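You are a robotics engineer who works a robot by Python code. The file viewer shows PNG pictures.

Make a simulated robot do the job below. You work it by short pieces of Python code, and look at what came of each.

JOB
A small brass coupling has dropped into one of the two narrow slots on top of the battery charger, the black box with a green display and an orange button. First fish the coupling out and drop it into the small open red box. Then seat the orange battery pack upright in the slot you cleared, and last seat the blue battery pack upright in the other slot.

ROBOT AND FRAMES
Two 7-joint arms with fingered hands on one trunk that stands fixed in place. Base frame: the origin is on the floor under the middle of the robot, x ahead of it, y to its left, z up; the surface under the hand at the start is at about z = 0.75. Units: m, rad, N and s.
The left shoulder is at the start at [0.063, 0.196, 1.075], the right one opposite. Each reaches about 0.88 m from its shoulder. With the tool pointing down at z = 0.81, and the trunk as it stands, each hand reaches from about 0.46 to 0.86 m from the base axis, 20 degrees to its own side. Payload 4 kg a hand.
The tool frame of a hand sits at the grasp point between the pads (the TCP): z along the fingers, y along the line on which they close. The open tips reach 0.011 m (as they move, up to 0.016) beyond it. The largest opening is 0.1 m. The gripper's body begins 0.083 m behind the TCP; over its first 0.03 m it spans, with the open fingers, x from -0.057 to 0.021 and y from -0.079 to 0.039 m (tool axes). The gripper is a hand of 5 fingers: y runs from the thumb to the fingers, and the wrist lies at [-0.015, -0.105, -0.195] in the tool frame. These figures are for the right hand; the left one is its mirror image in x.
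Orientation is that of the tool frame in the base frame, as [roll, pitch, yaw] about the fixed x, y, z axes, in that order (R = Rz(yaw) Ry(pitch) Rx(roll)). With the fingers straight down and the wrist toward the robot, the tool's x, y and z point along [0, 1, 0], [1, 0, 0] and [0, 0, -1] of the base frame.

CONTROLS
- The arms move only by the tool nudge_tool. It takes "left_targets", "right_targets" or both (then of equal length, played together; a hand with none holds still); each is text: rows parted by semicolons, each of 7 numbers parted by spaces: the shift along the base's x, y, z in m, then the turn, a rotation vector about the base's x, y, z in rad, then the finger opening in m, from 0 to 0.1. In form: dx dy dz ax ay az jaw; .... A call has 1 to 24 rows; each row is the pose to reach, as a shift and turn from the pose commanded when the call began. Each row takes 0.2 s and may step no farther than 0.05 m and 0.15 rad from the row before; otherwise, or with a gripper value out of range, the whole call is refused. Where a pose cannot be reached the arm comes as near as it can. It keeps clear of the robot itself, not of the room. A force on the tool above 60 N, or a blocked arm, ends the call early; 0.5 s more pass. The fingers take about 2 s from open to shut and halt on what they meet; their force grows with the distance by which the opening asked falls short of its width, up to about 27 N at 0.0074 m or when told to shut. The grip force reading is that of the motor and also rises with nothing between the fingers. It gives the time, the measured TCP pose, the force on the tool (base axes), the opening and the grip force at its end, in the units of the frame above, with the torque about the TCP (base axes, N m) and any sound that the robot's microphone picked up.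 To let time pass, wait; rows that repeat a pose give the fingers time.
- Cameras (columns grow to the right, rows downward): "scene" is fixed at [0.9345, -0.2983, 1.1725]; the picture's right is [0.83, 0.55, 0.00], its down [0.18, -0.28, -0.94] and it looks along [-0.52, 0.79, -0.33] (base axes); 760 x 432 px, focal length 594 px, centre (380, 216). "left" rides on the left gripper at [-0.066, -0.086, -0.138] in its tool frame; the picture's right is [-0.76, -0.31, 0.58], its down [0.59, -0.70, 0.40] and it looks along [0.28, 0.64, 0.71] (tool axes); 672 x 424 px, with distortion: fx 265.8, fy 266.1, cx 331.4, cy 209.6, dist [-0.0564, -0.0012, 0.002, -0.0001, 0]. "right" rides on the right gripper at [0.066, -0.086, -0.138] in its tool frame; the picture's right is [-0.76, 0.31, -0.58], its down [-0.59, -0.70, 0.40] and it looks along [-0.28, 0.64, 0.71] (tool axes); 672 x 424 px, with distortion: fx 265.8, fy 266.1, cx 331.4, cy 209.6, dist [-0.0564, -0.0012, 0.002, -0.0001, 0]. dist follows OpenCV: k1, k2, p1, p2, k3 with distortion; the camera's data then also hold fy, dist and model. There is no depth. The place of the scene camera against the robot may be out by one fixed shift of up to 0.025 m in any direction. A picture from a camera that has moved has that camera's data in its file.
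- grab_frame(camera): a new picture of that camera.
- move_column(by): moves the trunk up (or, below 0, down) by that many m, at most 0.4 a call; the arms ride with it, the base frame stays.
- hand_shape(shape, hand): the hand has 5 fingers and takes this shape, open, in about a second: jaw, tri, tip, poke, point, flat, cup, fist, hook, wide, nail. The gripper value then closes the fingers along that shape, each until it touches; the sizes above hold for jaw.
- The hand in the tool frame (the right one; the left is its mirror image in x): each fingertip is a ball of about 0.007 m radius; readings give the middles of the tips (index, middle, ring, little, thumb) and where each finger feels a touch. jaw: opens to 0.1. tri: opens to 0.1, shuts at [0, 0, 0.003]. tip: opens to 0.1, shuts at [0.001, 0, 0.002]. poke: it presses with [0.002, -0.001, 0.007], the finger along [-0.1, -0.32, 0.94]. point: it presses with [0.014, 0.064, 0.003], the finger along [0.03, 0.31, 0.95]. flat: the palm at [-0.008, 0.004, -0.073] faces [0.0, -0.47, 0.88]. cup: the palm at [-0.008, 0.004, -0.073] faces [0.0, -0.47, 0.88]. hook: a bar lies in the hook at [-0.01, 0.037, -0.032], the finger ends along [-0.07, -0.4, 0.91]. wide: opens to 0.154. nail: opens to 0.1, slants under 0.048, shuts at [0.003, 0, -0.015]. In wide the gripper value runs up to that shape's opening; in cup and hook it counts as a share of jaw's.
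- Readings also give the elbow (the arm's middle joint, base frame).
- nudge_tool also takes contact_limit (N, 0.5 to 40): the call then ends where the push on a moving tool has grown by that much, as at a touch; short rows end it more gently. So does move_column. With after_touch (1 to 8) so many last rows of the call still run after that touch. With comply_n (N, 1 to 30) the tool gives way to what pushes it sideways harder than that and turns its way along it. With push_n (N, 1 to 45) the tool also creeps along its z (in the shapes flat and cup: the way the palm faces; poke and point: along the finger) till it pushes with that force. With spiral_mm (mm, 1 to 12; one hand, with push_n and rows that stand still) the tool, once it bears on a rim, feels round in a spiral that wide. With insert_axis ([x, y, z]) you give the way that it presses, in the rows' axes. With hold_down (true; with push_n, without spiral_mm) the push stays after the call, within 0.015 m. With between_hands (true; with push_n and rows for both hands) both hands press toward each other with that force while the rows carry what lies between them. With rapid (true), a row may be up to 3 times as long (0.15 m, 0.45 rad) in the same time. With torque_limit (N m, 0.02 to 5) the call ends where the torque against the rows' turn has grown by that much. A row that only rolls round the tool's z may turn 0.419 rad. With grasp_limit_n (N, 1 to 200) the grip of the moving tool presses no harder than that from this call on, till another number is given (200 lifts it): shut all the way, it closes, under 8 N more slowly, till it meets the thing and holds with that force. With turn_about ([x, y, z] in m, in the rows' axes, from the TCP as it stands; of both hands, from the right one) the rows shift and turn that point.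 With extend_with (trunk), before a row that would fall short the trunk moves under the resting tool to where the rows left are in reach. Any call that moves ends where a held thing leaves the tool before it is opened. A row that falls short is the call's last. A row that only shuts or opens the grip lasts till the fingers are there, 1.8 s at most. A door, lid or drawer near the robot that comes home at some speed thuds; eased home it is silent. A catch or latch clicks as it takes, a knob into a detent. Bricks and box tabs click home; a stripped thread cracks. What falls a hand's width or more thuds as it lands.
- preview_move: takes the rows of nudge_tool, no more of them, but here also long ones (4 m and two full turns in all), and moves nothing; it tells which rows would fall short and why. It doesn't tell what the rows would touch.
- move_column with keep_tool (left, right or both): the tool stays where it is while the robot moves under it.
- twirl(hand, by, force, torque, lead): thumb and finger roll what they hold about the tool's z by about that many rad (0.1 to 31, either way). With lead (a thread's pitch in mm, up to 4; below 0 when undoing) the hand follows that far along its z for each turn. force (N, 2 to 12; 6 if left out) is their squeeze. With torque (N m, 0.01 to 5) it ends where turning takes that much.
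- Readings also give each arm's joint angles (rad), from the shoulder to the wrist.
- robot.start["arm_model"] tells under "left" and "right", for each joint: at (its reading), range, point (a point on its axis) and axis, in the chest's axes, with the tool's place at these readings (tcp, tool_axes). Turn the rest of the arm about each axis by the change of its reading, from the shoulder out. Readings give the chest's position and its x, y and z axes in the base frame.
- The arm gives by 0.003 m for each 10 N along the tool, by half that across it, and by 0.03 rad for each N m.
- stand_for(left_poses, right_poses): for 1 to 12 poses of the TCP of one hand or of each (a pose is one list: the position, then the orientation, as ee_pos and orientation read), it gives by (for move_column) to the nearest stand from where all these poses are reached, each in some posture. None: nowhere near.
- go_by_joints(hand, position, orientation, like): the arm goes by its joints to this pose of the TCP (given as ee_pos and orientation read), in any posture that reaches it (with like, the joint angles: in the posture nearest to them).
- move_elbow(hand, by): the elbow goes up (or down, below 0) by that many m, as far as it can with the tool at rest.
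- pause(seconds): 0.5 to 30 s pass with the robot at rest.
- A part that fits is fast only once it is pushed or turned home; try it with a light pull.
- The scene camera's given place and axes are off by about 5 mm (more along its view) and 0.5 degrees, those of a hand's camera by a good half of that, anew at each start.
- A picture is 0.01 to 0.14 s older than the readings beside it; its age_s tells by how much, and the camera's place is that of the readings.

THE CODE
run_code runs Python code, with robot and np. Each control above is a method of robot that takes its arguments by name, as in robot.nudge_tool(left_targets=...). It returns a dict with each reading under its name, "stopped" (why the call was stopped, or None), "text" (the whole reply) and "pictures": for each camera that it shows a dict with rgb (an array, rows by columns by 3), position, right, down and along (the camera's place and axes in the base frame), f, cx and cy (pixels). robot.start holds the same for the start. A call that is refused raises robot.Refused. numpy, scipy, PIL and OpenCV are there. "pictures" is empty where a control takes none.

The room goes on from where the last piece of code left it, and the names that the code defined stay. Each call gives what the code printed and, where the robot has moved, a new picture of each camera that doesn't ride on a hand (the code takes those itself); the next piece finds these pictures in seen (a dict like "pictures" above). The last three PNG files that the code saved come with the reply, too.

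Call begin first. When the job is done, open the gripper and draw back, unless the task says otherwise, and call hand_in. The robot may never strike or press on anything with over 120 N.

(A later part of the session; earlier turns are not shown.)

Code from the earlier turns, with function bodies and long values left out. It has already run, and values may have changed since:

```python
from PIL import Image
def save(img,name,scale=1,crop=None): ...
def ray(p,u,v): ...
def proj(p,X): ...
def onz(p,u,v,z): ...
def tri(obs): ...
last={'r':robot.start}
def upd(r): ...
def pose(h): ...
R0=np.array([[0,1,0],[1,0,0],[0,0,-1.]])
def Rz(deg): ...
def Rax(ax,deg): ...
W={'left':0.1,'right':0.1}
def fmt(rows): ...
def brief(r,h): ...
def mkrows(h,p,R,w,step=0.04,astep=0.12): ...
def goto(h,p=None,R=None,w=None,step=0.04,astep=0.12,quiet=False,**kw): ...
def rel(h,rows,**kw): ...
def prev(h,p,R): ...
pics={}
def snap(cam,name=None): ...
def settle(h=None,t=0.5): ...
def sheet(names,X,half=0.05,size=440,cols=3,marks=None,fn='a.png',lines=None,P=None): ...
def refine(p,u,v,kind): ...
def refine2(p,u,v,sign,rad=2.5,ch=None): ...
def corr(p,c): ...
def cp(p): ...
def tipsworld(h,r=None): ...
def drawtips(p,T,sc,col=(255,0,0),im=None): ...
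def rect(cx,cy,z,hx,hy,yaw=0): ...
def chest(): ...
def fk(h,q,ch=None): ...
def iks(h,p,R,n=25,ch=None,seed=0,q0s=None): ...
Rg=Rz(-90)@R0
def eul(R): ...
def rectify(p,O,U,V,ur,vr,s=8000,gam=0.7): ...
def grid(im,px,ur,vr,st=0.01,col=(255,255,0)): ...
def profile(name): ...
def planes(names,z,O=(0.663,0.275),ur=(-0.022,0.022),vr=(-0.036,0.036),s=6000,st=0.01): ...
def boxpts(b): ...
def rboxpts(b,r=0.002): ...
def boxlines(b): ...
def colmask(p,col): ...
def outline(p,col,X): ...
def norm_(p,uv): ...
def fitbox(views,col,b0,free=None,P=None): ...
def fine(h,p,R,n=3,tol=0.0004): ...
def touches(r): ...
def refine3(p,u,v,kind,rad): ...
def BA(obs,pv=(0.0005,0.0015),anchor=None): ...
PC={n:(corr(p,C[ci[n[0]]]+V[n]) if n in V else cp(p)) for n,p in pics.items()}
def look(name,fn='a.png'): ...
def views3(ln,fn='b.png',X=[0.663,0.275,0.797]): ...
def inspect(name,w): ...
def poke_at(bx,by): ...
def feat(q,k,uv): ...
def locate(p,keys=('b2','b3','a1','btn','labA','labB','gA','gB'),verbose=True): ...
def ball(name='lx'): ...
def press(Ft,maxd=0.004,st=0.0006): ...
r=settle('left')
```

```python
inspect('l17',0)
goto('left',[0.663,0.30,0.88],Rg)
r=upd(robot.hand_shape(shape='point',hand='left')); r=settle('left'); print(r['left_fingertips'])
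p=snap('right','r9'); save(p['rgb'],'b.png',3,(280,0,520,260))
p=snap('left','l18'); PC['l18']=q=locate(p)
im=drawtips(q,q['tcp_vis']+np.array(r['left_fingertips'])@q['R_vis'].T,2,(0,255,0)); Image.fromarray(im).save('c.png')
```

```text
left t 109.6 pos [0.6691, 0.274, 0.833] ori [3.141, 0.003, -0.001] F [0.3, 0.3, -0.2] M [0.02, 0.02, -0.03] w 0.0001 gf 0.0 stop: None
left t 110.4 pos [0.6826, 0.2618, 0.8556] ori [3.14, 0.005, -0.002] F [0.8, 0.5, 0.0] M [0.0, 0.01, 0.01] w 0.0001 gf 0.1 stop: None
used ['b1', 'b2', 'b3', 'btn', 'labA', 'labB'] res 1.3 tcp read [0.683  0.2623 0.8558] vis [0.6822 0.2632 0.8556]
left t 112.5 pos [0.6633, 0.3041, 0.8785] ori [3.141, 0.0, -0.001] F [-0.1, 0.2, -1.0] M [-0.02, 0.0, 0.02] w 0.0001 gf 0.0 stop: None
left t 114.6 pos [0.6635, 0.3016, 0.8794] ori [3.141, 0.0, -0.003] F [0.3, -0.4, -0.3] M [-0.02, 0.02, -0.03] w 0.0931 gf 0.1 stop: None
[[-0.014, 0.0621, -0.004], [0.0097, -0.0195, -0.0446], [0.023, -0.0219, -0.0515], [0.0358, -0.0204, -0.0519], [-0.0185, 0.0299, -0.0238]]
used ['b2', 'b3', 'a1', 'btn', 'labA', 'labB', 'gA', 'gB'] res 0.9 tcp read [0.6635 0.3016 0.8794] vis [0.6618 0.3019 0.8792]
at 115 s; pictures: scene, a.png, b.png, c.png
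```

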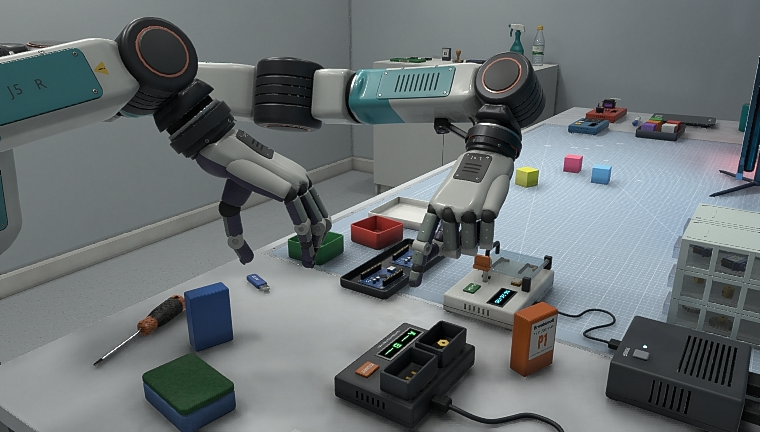

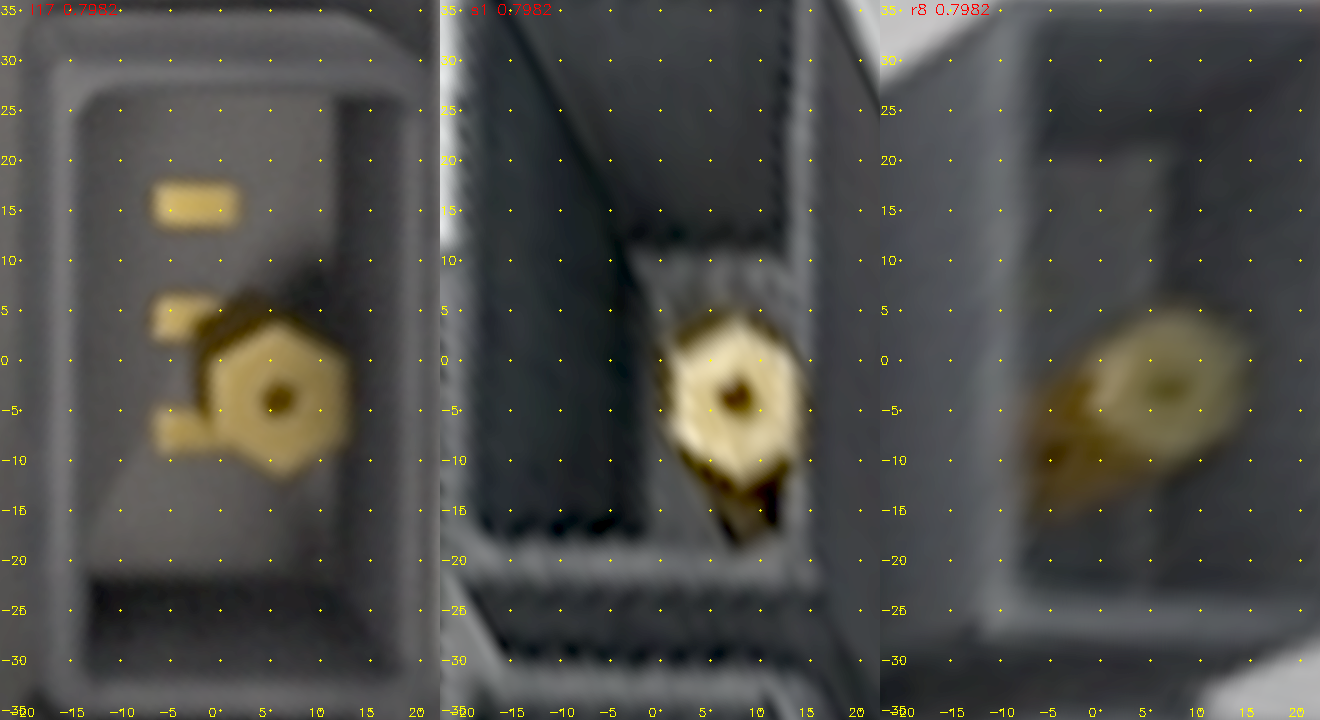

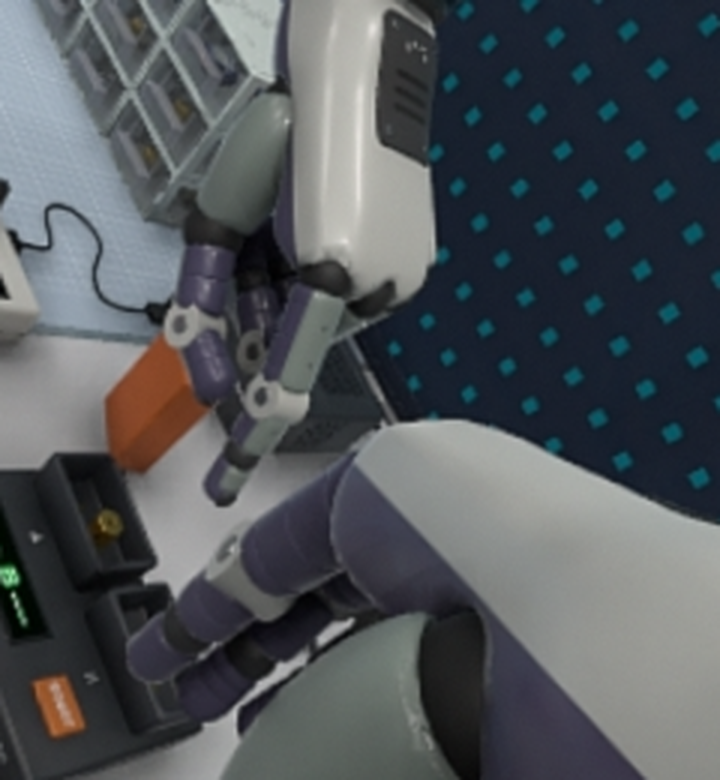

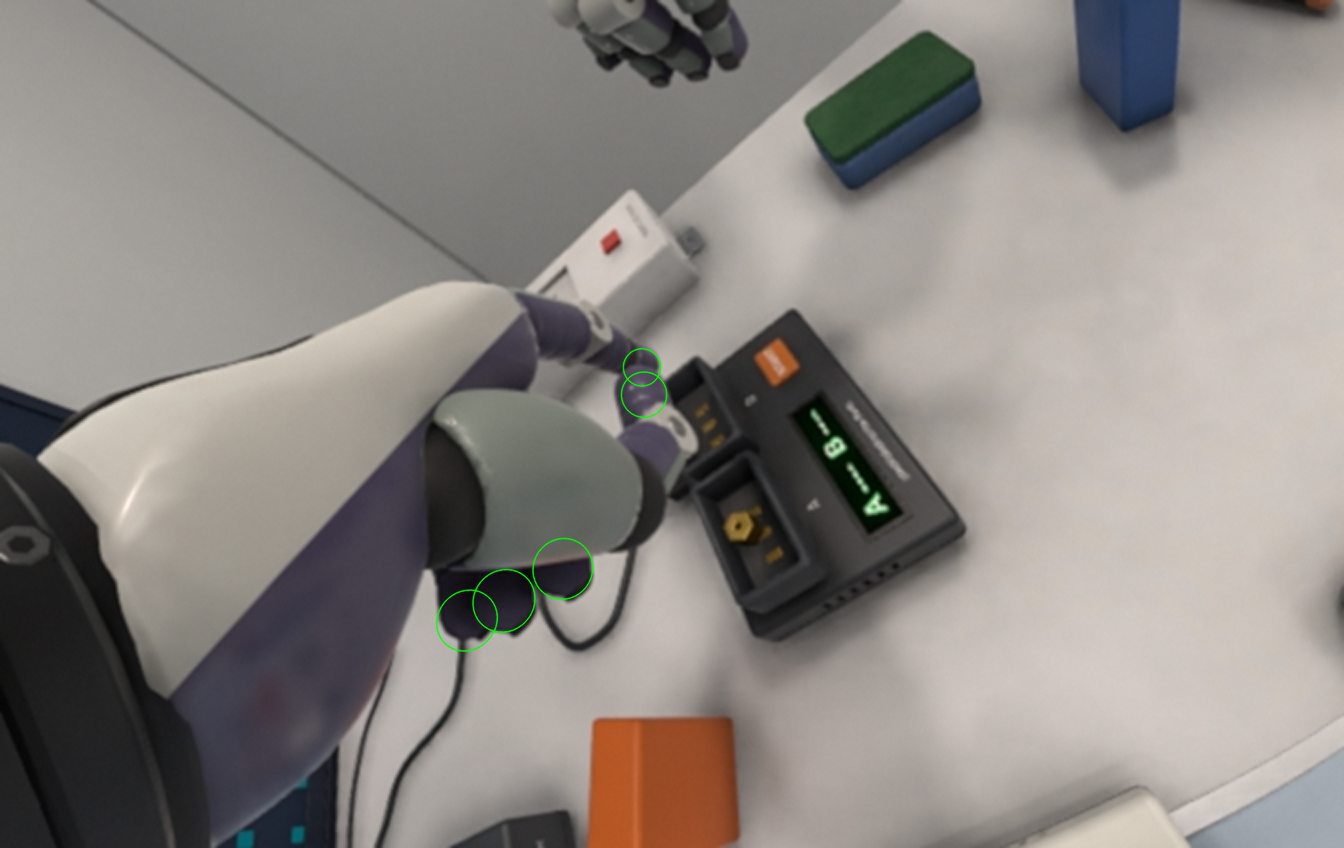

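```python
ti=np.array([-0.0138,0.062,-0.0038]); Rp=Rz(-68)@R0
W['left']=0.1
tgt=np.array([0.663+0.0073,0.2754-0.0028,0.7982+0.0065])
goto('left',tgt+[0,0,0.05]-Rp@ti,Rp); settle(); print(last['r']['left_fingertips'][0]); b=ball()
d=tgt+[0,0,0.015]-b
rel('left',[[d[0]*min(1,(i+1)/3),d[1]*min(1,(i+1)/3),d[2]*(i+1)/8,0,0,0,0.1] for i in range(8)],contact_limit=3); settle(); b=ball()
d=tgt+[0,0,0.005]-b; d[:2]*=0.7
rel('left',[[d[0]*min(1,(i+1)/2),d[1]*min(1,(i+1)/2),d[2]*(i+1)/4,0,0,0,0.1] for i in range(4)],contact_limit=3); settle(); b=ball()
views3('lx'); save(pics['lx']['rgb'],'a.png',2)
```

```text
left t 116.7 pos [0.6596, 0.3345, 0.8521] ori [-3.14, 0.0, 0.385] F [0.0, -0.4, 0.2] M [-0.01, -0.02, -0.01] w 0.0931 gf 0.1 stop: None
[-0.014, 0.0621, -0.004]
ball rel slot [ 5.0579 -4.5216 57.8355]
left t 119.2 pos [0.6629, 0.3359, 0.8154] ori [-3.14, 0.0, 0.385] F [-0.4, -0.1, 0.2] M [0.0, -0.02, 0.02] w 0.0931 gf 0.2 stop: None
ball rel slot [ 7.7109 -2.4192 20.4558]
left t 120.8 pos [0.6622, 0.3367, 0.8074] ori [-3.14, 0.0, 0.385] F [-0.6, 0.9, 0.5] M [-0.01, 0.02, 0.03] w 0.0931 gf 0.0 stop: None
ball rel slot [ 5.9336 -0.9913 12.376 ]
at 121 s; pictures: scene, b.png, a.png
```

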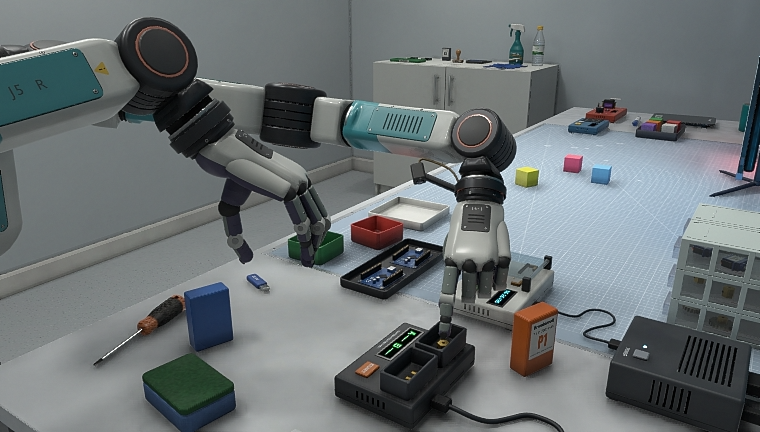

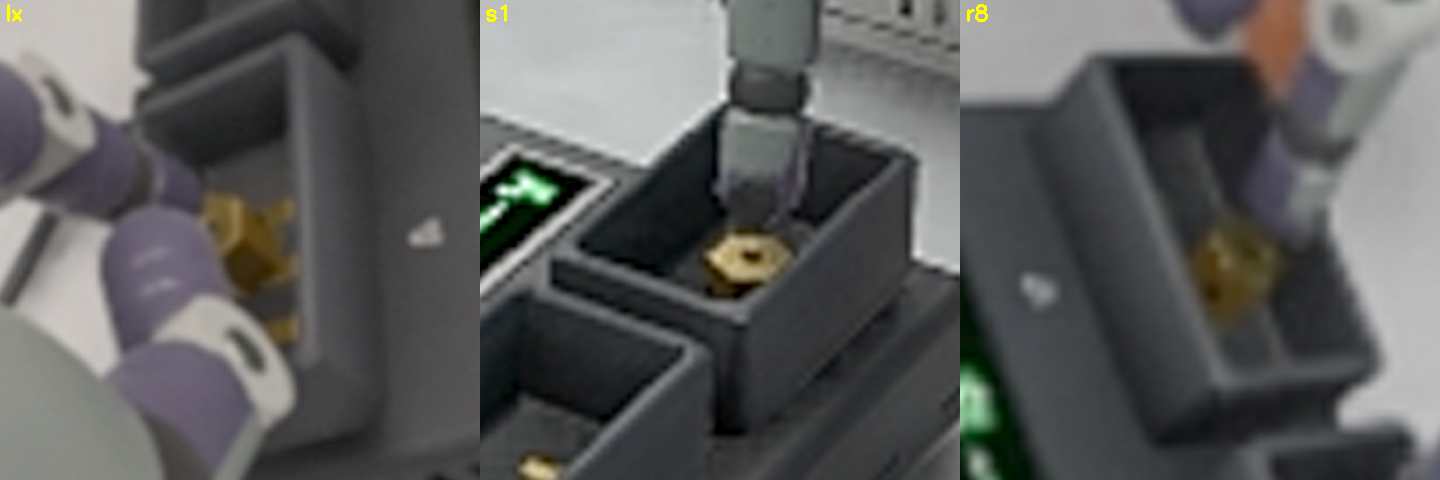

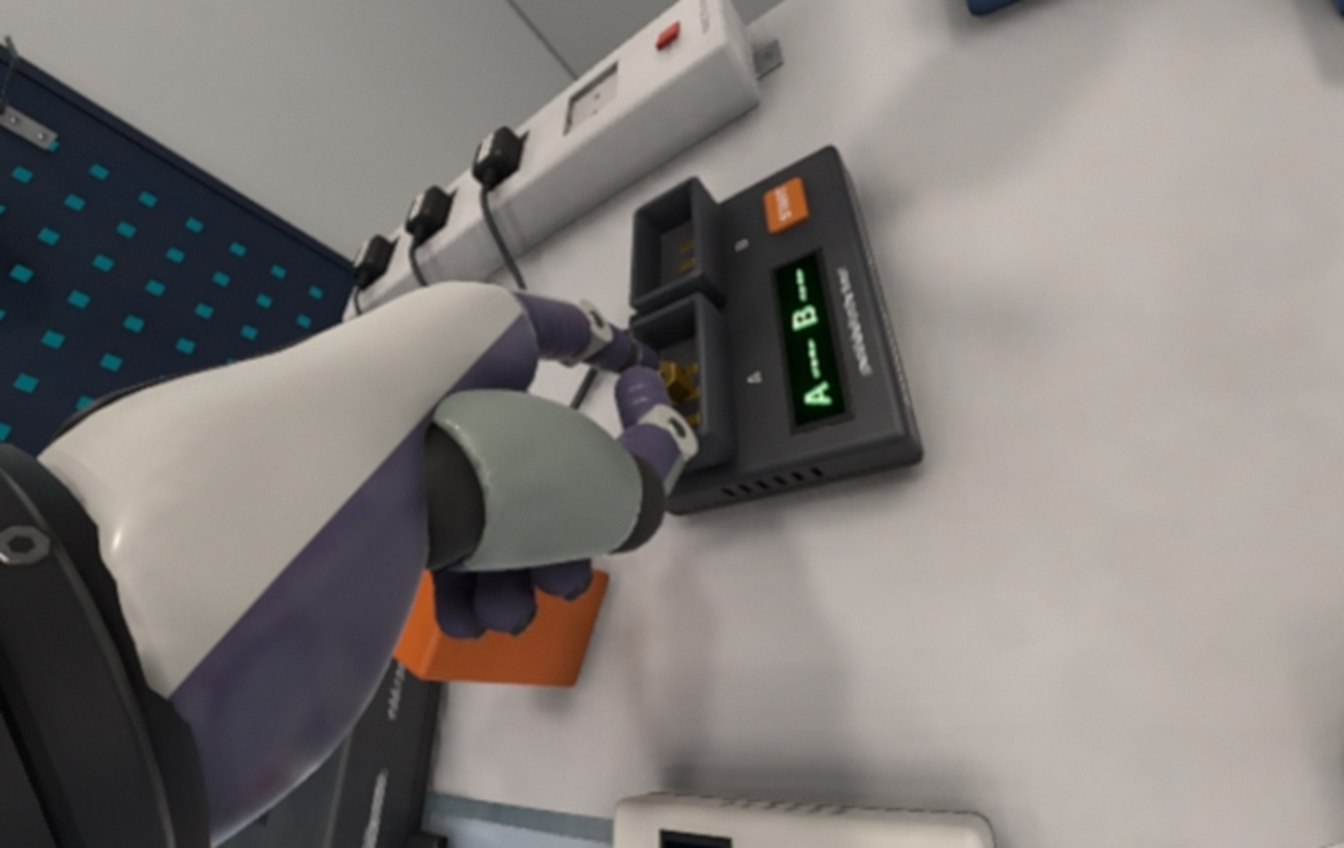

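```python
rel('left',[[0.0018,-0.0013,-0.002,0,0,0,0.1],[0.0018,-0.0013,-0.004,0,0,0,0.1]],contact_limit=3); settle(); ball()
press(1.0,maxd=0.005); ball(); views3('lx')
```

```text
left t 122.2 pos [0.6644, 0.3345, 0.8018] ori [-3.141, -0.001, 0.385] F [0.3, 0.3, 0.3] M [0.0, -0.02, -0.02] w 0.0931 gf 0.0 stop: None
ball rel slot [ 9.4785 -3.4307  7.0187]
0.0006 [-0.03, -0.11, -0.26] None
0.0012 [0.27, 0.07, -0.06] None
0.0018 [-0.43, 0.51, 0.29] [[-0.0138, 0.0623, 0.0038], None, None, None, None]
0.0024 [-0.21, 0.31, 0.81] [[-0.0145, 0.0622, 0.0018], None, None, None, None]
0.003 [-0.41, -0.13, 0.79] [[-0.0131, 0.0629, -0.0002], None, None, None, None]
0.0036 [-0.04, -0.13, 1.18] [[-0.0133, 0.0638, 0.0031], None, None, None, None]
ball rel slot [ 8.8851 -3.4125  4.5649]
at 131 s; pictures: scene, b.png
```

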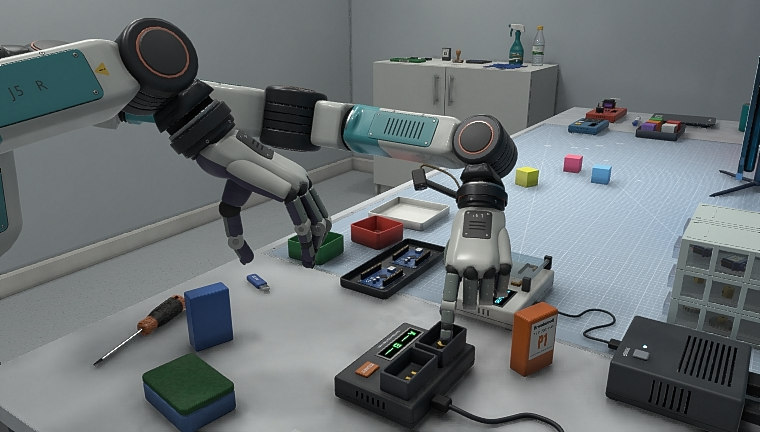

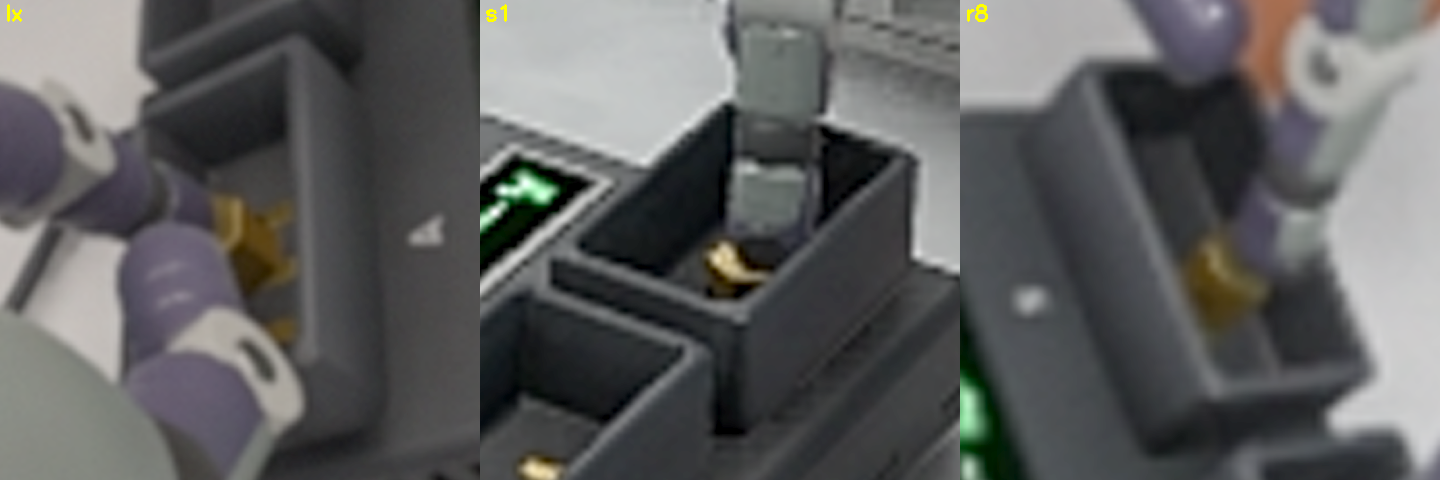

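```python
r=rel('left',[[-0.0005*(i+1),0,0,0,0,0,0.1] for i in range(12)],contact_limit=4); print(touches(r)); r=settle('left'); print(touches(r),r['left_fingertips'][0]); ball()
views3('lx')
```

```text
left t 134.4 pos [0.6582, 0.3329, 0.7991] ori [3.141, 0.0, 0.385] F [-1.2, 0.2, 2.3] M [-0.14, -0.03, -0.02] w 0.0 gf 0.1 stop: None
['left_touch: [[-0.0143, 0.0621, 0.0028], -, -, -, -]']
left t 134.9 pos [0.6586, 0.3325, 0.7988] ori [3.141, 0.002, 0.385] F [0.2, 0.6, 1.7] M [-0.11, -0.03, 0.01] w 0.0932 gf 0.1 stop: None
['left_mean force: [-0.28, 0.06, 2.16]', 'left_touch: [[-0.0136, 0.0617, 0.002], -, -, -, -]', 'right_mean force: [0.19, -0.01, -0.19]'] [-0.0142, 0.0616, -0.0037]
ball rel slot [ 4.3347 -5.9301  3.8067]
at 137 s; pictures: scene, b.png
```

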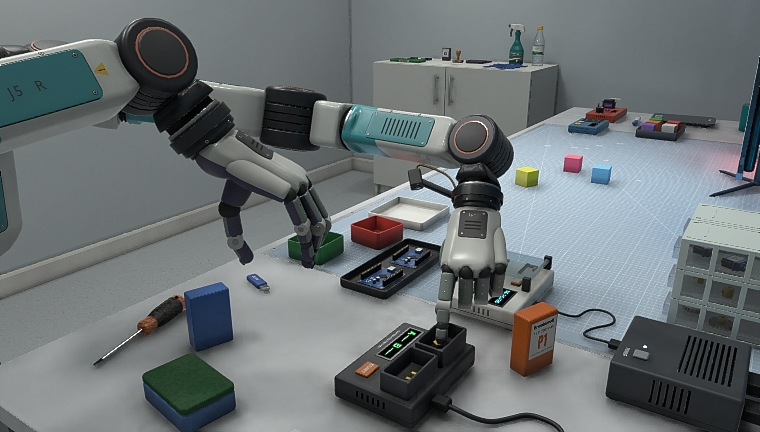

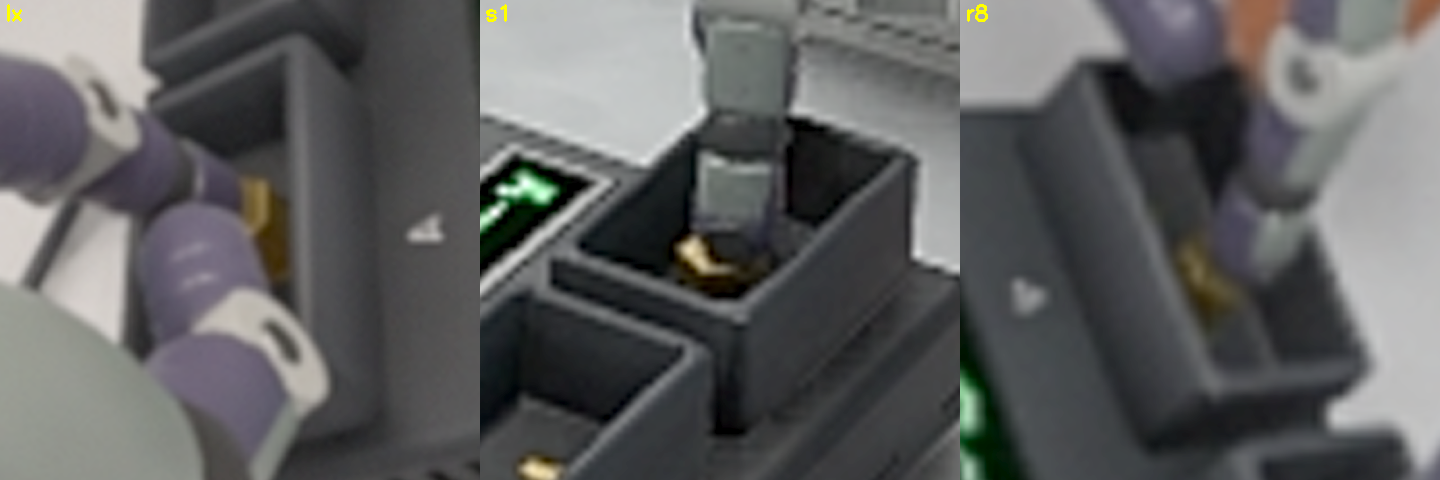

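```python
rel('left',[[0,0,0.0006*(i+1),0,0,0,0.1] for i in range(10)]+[[0,0,0.02,0,0,0,0.1],[0,0,0.05,0,0,0,0.1]])
def overview(name):
    goto('left',[0.685,0.262,0.86],Rg); settle()
    p=snap('left',name); PC[name]=locate(p)
    snap('scene','s1'); snap('right','r8'); PC['s1']=cp(pics['s1']); PC['r8']=cp(pics['r8'])
    Image.fromarray(planes([name,'s1','r8'],0.7982,O=(0.663,0.2754),s=10000,st=0.005)).save('a.png')
overview('l19')
```

```text
left t 139.4 pos [0.6564, 0.3339, 0.8475] ori [-3.139, 0.0, 0.386] F [0.4, 1.0, 0.5] M [0.02, 0.0, 0.05] w 0.0 gf 0.1 stop: None
left t 140.8 pos [0.6867, 0.2618, 0.863] ori [3.136, -0.001, 0.002] F [-0.2, 0.1, 0.0] M [0.01, -0.01, -0.01] w 0.0 gf 0.0 stop: None
used ['b2', 'b3', 'a1', 'btn', 'labA', 'labB', 'gA', 'gB'] res 1.0 tcp read [0.6881 0.2616 0.8607] vis [0.6861 0.2608 0.861 ]
at 141 s; pictures: scene, a.png
```

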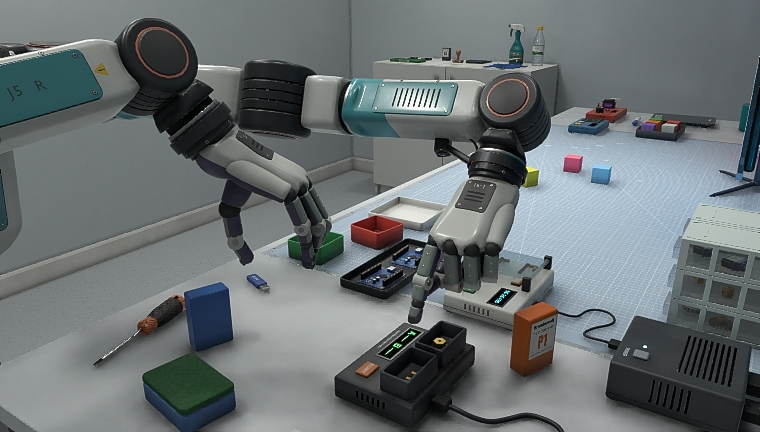

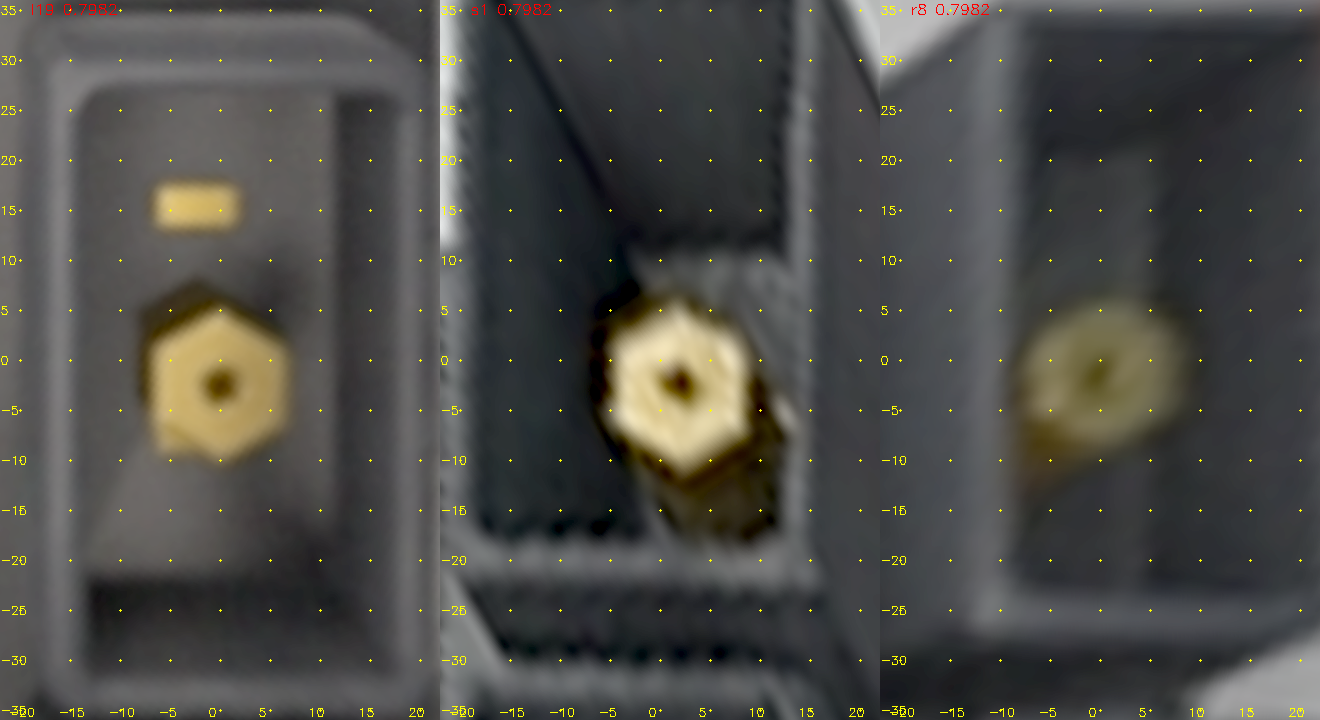

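```python
Rp=Rz(-75)@R0
tgt=np.array([0.663,0.2754-0.0024,0.7982+0.0065])
goto('left',tgt+[0,0,0.06]-Rp@ti,Rp); settle(); b=ball()
d=tgt+[0,0,0.015]-b
rel('left',[[d[0]*min(1,(i+1)/3),d[1]*min(1,(i+1)/3),d[2]*(i+1)/8,0,0,0,0.1] for i in range(8)],contact_limit=3); settle(); b=ball()
d=tgt+[0,0,0.002]-b; d[:2]*=0.6
rel('left',[[d[0]*min(1,(i+1)/2),d[1]*min(1,(i+1)/2),d[2]*(i+1)/6,0,0,0,0.1] for i in range(6)],contact_limit=3); settle(); b=ball()
press(1.0,maxd=0.006,st=0.0008); ball(); views3('lx')
```

```text
left t 142.3 pos [0.6603, 0.3363, 0.8616] ori [-3.14, -0.002, 0.263] F [-0.5, -0.1, 0.6] M [0.01, 0.01, 0.03] w 0.0 gf 0.0 stop: None
ball rel slot [-2.3106 -2.6975 66.9314]
left t 145.6 pos [0.6611, 0.3381, 0.815] ori [-3.14, -0.002, 0.261] F [-0.1, 0.5, -0.7] M [-0.01, 0.01, 0.0] w 0.0 gf 0.0 stop: None
ball rel slot [-1.7269 -1.5698 21.5861]
left t 147.8 pos [0.6624, 0.3382, 0.8028] ori [-3.139, -0.003, 0.26] F [-0.3, -0.2, 0.3] M [-0.01, -0.01, -0.01] w 0.0 gf 0.0 stop: None
ball rel slot [-0.8208 -1.2133  7.571 ]
0.0008 [-0.09, -0.28, -0.03] None
0.0016 [-0.04, -0.22, -0.03] None
0.0024 [0.01, -0.03, 0.49] None
0.0032 [0.11, 0.26, 1.07] [[-0.0136, 0.0608, 0.0028], None, None, None, None]
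ball rel slot [-0.8239 -4.0754  5.5727]
at 155 s; pictures: scene, b.png
```

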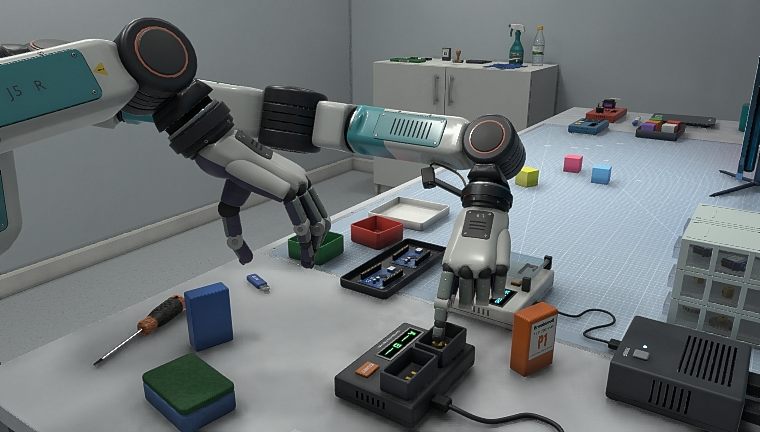

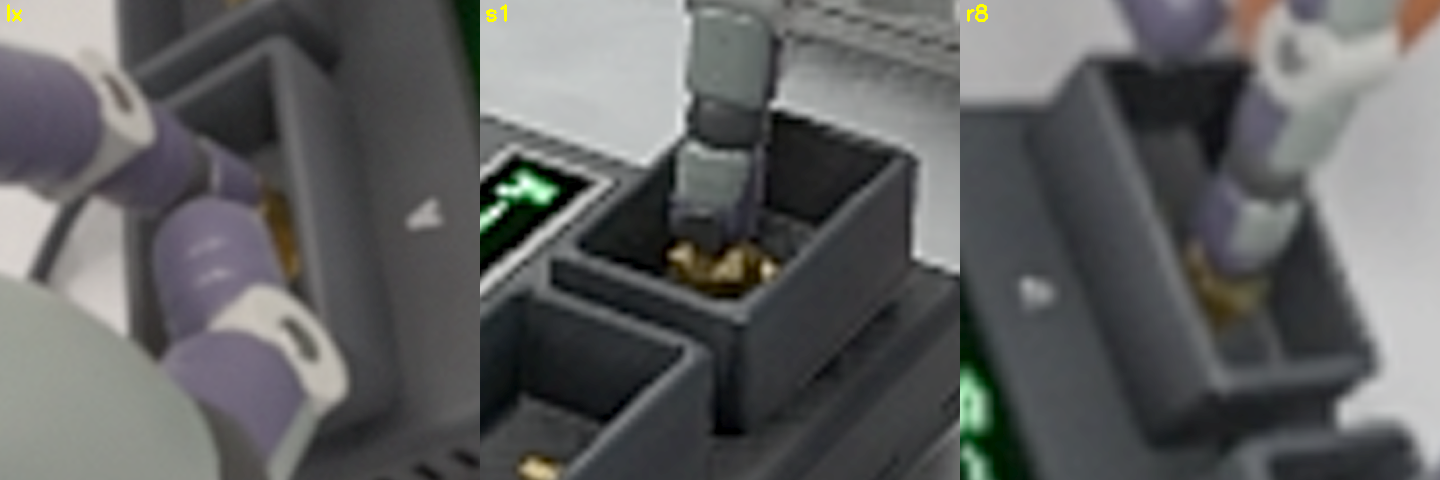

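```python
ta=[float(x) for x in Rp@ti]
r=rel('left',[[0,0,-0.0003,0,0,np.radians(30)*(i+1)/20,0.1] for i in range(20)],turn_about=ta,contact_limit=5); r=settle('left'); print(touches(r)); ball()
rel('left',[[0,0,0.0006*(i+1),0,0,0,0.1] for i in range(10)]+[[0,0,0.02,0,0,0,0.1],[0,0,0.05,0,0,0,0.1]])
overview('l20')
```

```text
left t 159.9 pos [0.6313, 0.3276, 0.7995] ori [3.14, 0.0, 0.785] F [-0.7, -0.3, 1.2] M [-0.07, -0.04, -0.02] w 0.0929 gf 0.1 stop: None
left t 160.5 pos [0.6317, 0.3277, 0.7996] ori [3.14, 0.0, 0.785] F [-0.2, -0.3, 1.6] M [-0.09, -0.04, -0.04] w 0.0 gf 0.0 stop: None
['left_mean force: [-0.2, -0.47, 1.28]', 'left_touch: [[-0.0142, 0.0628, 0.0019], -, -, -, -]', 'right_mean force: [-0.1, -0.01, 0.0]']
ball rel slot [ 0.3684 -2.3814  4.2882]
left t 163.9 pos [0.6325, 0.3252, 0.8486] ori [-3.138, -0.001, 0.784] F [-1.0, -0.5, 0.5] M [0.02, 0.0, 0.02] w 0.0 gf 0.1 stop: None
left t 166.6 pos [0.6842, 0.2637, 0.8626] ori [3.141, -0.006, 0.006] F [-0.1, 0.0, -0.7] M [-0.02, -0.02, 0.04] w 0.0 gf 0.1 stop: None
used ['b2', 'b3', 'a1', 'btn', 'labA', 'labB', 'gA', 'gB'] res 2.0 tcp read [0.6841 0.2636 0.8624] vis [0.6817 0.2637 0.8612]
at 167 s; pictures: scene, a.png
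```

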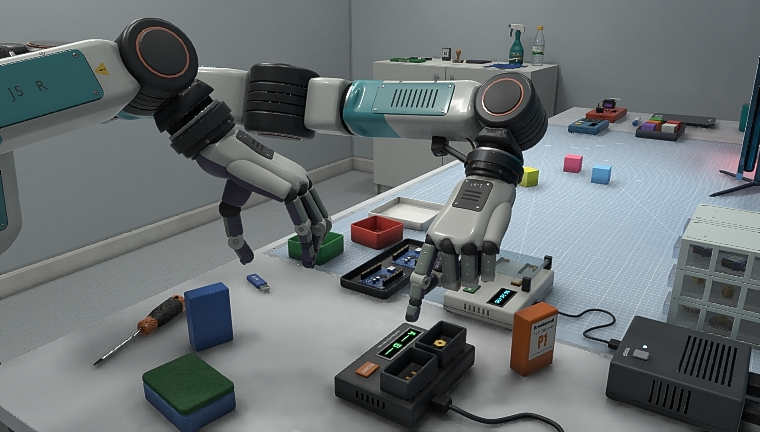

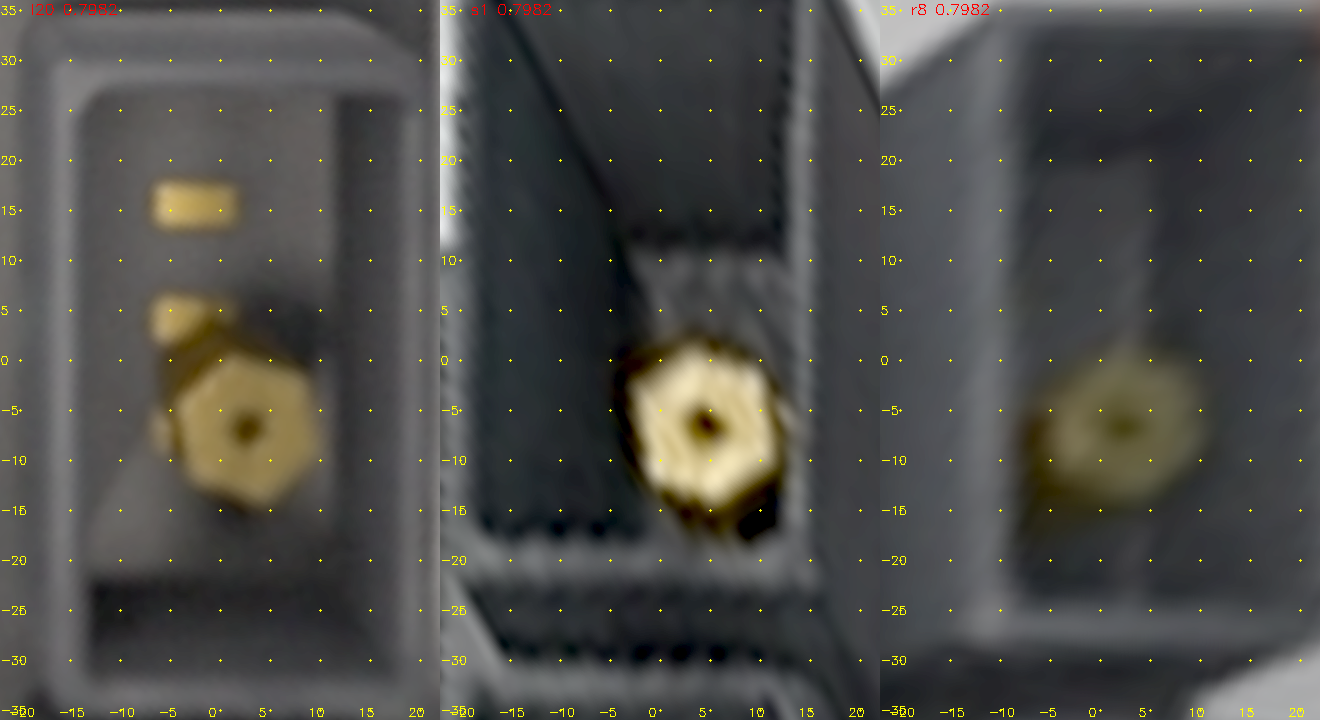

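```python
Rp=Rz(-68)@R0
def pad_on(x,y):
    tgt=np.array([0.663+x,0.2754+y,0.7982+0.0065])
    goto('left',tgt+[0,0,0.06]-Rp@ti,Rp,quiet=True); settle(); b=ball()
    d=tgt+[0,0,0.015]-b
    rel('left',[[d[0]*min(1,(i+1)/3),d[1]*min(1,(i+1)/3),d[2]*(i+1)/8,0,0,0,0.1] for i in range(8)],contact_limit=3); settle(); b=ball()
    d=tgt+[0,0,0.001]-b; d[:2]*=0.6
    rel('left',[[d[0]*min(1,(i+1)/2),d[1]*min(1,(i+1)/2),d[2]*(i+1)/6,0,0,0,0.1] for i in range(6)],contact_limit=3); settle(); b=ball()
    press(0.7,maxd=0.006,st=0.0008); return ball()
b0=pad_on(0.0045,-0.009)
r=rel('left',[[-0.0032*(i+1)/6,0.0038*(i+1)/6,0,0,0,0,0.1] for i in range(6)],contact_limit=4); r=settle('left'); print(touches(r)); b1=ball(); print((b1-b0)*1000)
views3('lx')
```

```text
ball rel slot [ 2.7943 -7.5672 63.5757]
left t 171.0 pos [0.6571, 0.33, 0.8168] ori [-3.136, 0.006, 0.378] F [-0.1, -0.5, 0.0] M [0.04, 0.01, -0.01] w 0.0 gf 0.0 stop: None
ball rel slot [ 3.0511 -9.5798 21.5247]
left t 173.0 pos [0.6584, 0.3291, 0.8031] ori [-3.136, 0.006, 0.378] F [0.7, 0.0, 1.0] M [0.01, 0.01, 0.02] w 0.0 gf 0.1 stop: None
ball rel slot [ 4.0685 -9.7052  8.4531]
0.0008 [-0.06, 0.03, 0.02] None
0.0016 [-0.18, -0.1, -0.18] None
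0.0024 [-0.06, -0.11, 0.26] [[-0.0139, 0.0627, 0.0033], None, None, None, None]
0.0032 [0.13, 0.29, 0.03] None
0.004 [-0.1, -0.03, 1.36] [[-0.0134, 0.0633, 0.003], None, None, None, None]
ball rel slot [ 3.8205 -9.3944  4.8259]
left t 181.9 pos [0.6553, 0.3322, 0.7998] ori [-3.137, 0.005, 0.378] F [0.5, -0.9, 1.8] M [-0.04, -0.01, 0.0] w 0.093 gf 0.0 stop: None
left t 182.5 pos [0.6554, 0.3327, 0.7997] ori [-3.141, 0.008, 0.38] F [-0.3, -1.0, 2.5] M [-0.08, -0.01, -0.01] w 0.0 gf 0.0 stop: None
['left_mean force: [0.05, -0.04, 1.2]', 'left_touch: [[-0.014, 0.0625, 0.0016], -, -, -, -]', 'right_mean force: [-0.11, -0.16, -0.11]']
ball rel slot [ 0.3699 -5.9756  4.594 ]
[-3.4507  3.4188 -0.2319]
at 183 s; pictures: scene, b.png
```

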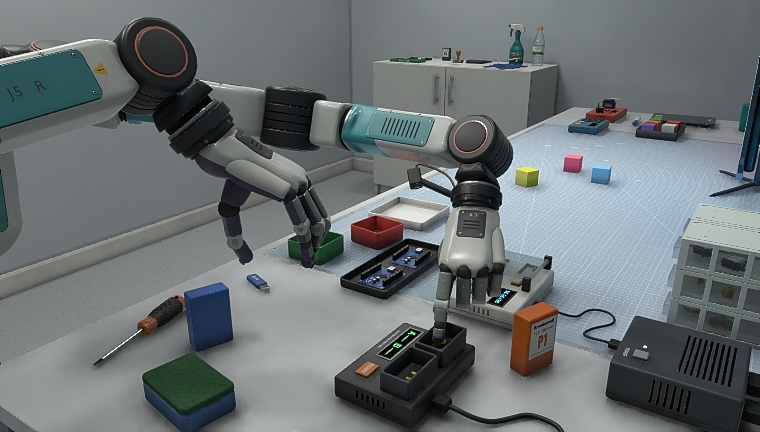

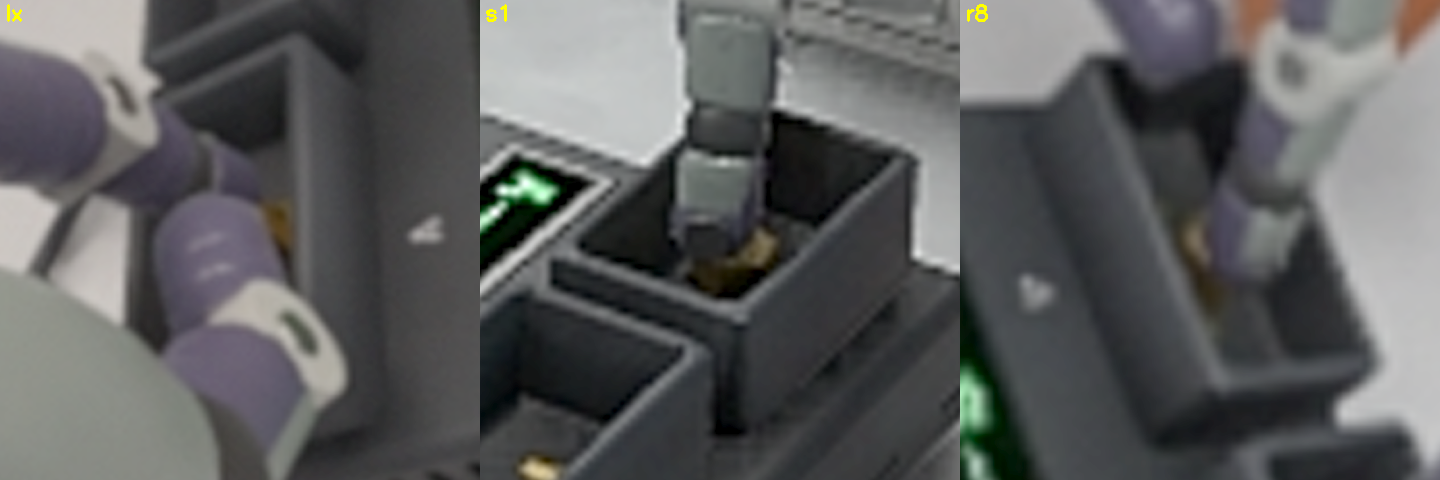

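```python
rel('left',[[0,0,0.005,0,0,0,0.1],[0,0,0.02,0,0,0,0.1],[0,0,0.05,0,0,0,0.1]])
overview('l21')
```

```text
left t 183.6 pos [0.6549, 0.3309, 0.8478] ori [-3.141, 0.004, 0.379] F [-0.1, 0.2, 0.1] M [0.01, -0.01, 0.01] w 0.0 gf 0.0 stop: None
left t 186.0 pos [0.6848, 0.266, 0.8625] ori [3.139, 0.004, -0.001] F [-0.2, -0.2, 0.4] M [-0.02, 0.03, -0.02] w 0.0 gf 0.0 stop: None
used ['b2', 'b3', 'a1', 'btn', 'labA', 'labB', 'gA', 'gB'] res 0.9 tcp read [0.6842 0.2665 0.8618] vis [0.6826 0.2654 0.8611]
at 187 s; pictures: scene, a.png
```

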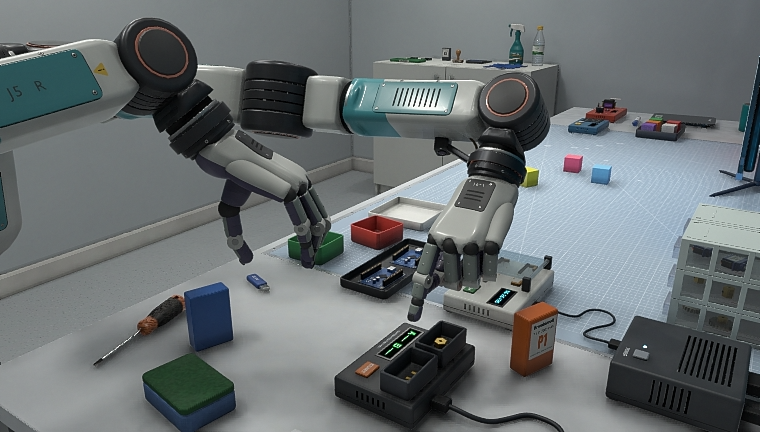

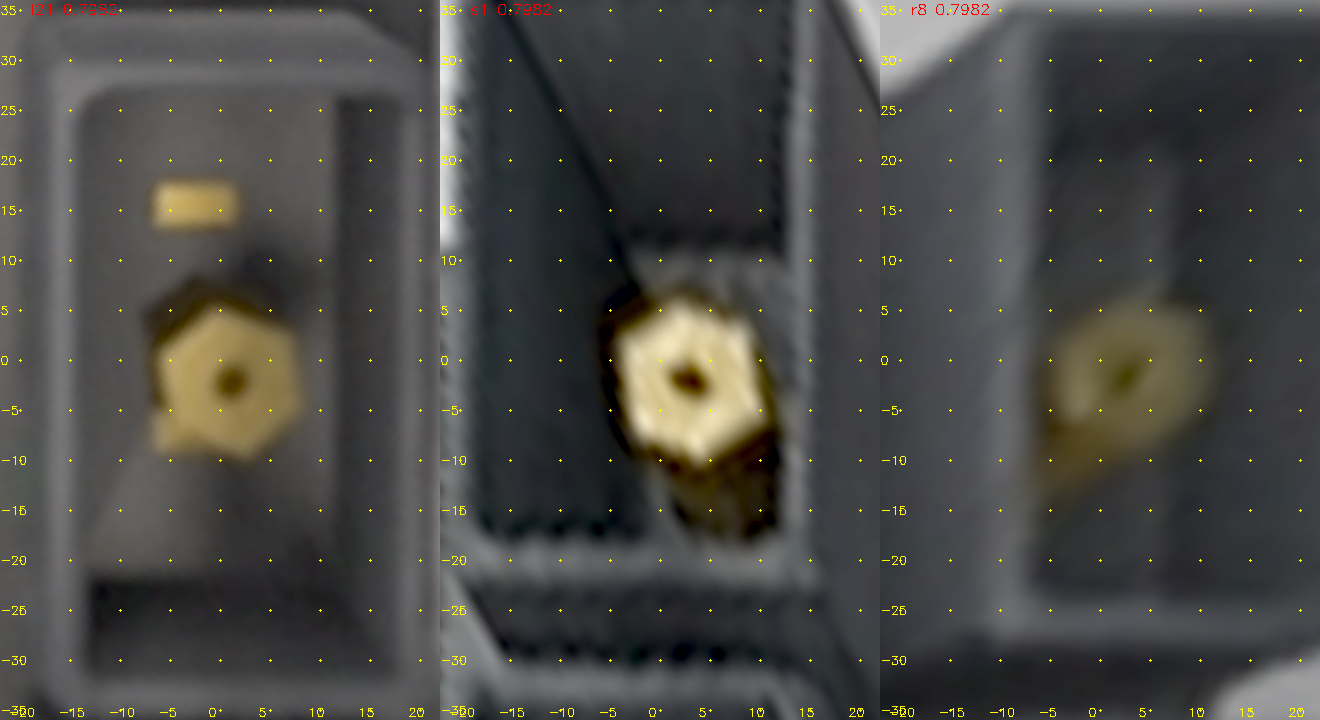

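```python
goto('left',[0.663,0.275,0.88],Rg)
r=upd(robot.hand_shape(shape='tip',hand='left'))
Rq=Rz(-11)@Rax([1,0,0],3)@Rg
cpl=np.array([0.6641,0.2732,0.7982])
goto('left',[0.664,0.273,0.85],Rq,w=0.1)
r=rel('left',[[0,0,0,0,0,0,0.017]],grasp_limit_n=3); r=settle('left',1.0); print(r['left_fingertips'],r['left_joint angles'])
Tt=np.array([[-0.0008,0.0148,0.0032],[0,-0.0164,0.0028]])
u_=Rz(-11)@np.array([0,1,0]); v_=Rz(-11)@np.array([1,0,0])
def tips(name='lx',fn='a.png'):
    p=snap('left',name); PC[name]=q=locate(p,verbose=False); tw=q['tcp_vis']+Tt@q['R_vis'].T; d=(tw-cpl)*1000
    print('index (v,u,z)',np.round([d[0]@v_,d[0]@u_,d[0,2]],1),'thumb',np.round([d[1]@v_,d[1]@u_,d[1,2]],1),'| w',last['r']['left_width'],'gf',last['r']['left_finger_force'],'tips',last['r']['left_fingertips'][0],last['r']['left_fingertips'][4],last['r'].get('left_touch'))
    im=drawtips(q,tw,5,(0,255,0)); im=(255*(im/255.)**0.65).astype(np.uint8); Image.fromarray(im[1000:1900,1300:2200]).save(fn)
    return tw
def step_to(du,dz,gain=0.7,n=4,cl=2.5):
    # mid of the balls at du along u, thumb centre at dz over the coupling's top
    tw=tips(); mid=tw.mean(0); tg=cpl+du*u_; d=(tg-mid)*gain; d[2]=cpl[2]+dz-tw[1,2]
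    r=rel('left',[[d[0]*min(1,2*(i+1)/n),d[1]*min(1,2*(i+1)/n),d[2]*(i+1)/n,0,0,0,W['left']] for i in range(n)],contact_limit=cl); r=settle(); print(touches(r))
step_to(0.001,0.022,1.0,6); step_to(0.001,0.012); tips()
```

```text
left t 187.2 pos [0.6622, 0.276, 0.8791] ori [-3.138, -0.005, 0.002] F [-1.3, 0.8, 0.0] M [-0.03, -0.03, -0.03] w 0.0 gf 0.0 stop: None
left t 189.5 pos [0.6647, 0.2685, 0.8492] ori [-3.088, 0.002, -0.189] F [-0.2, -0.4, -0.8] M [0.0, 0.0, 0.0] w 0.0989 gf 0.0 stop: None
left t 192.8 pos [0.6652, 0.2691, 0.8488] ori [-3.088, 0.002, -0.189] F [0.0, -0.8, 0.6] M [0.04, 0.02, 0.04] w 0.0168 gf 0.1 stop: None
left t 193.8 pos [0.6641, 0.2691, 0.8495] ori [-3.088, 0.002, -0.189] F [-0.2, 0.4, 1.0] M [0.0, 0.0, 0.01] w 0.0168 gf 0.1 stop: None
[[-0.0003, 0.0159, 0.003], [0.0088, -0.0119, -0.0323], [0.0241, -0.0171, -0.0416], [0.0341, -0.0166, -0.0483], [-0.0002, -0.017, 0.0028]] [1.602, 0.499, -1.227, 0.545, 1.861, -1.714, -1.679]
index (v,u,z) [ -1.6 -20.4  47.4] thumb [-1.3 10.8 49.3] | w 0.0168 gf 0.1 tips [-0.0003, 0.0159, 0.003] [-0.0002, -0.017, 0.0028] None
left t 195.7 pos [0.6658, 0.273, 0.8241] ori [-3.088, 0.002, -0.189] F [-1.0, 0.4, 0.1] M [-0.04, 0.0, 0.01] w 0.0168 gf 0.1 stop: None
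['left_mean force: [0.44, -0.28, 0.08]', 'right_mean force: [0.08, 0.34, -0.41]']
index (v,u,z) [ -0.9 -13.8  22.4] thumb [-0.5 17.3 24.3] | w 0.0168 gf 0.1 tips [-0.0003, 0.0159, 0.003] [-0.0002, -0.017, 0.0028] None
left t 197.5 pos [0.6663, 0.273, 0.811] ori [-3.088, 0.002, -0.189] F [-0.2, 0.5, -0.2] M [-0.01, -0.01, 0.0] w 0.0168 gf 0.0 stop: None
['left_mean force: [-0.41, -0.09, -0.35]', 'right_mean force: [0.33, 0.08, -0.11]']
index (v,u,z) [ -0.  -13.9   9.1] thumb [ 0.3 17.3 11. ] | w 0.0168 gf 0.1 tips [-0.0003, 0.0159, 0.003] [-0.0002, -0.017, 0.0028] None
at 198 s; pictures: scene, a.png
```

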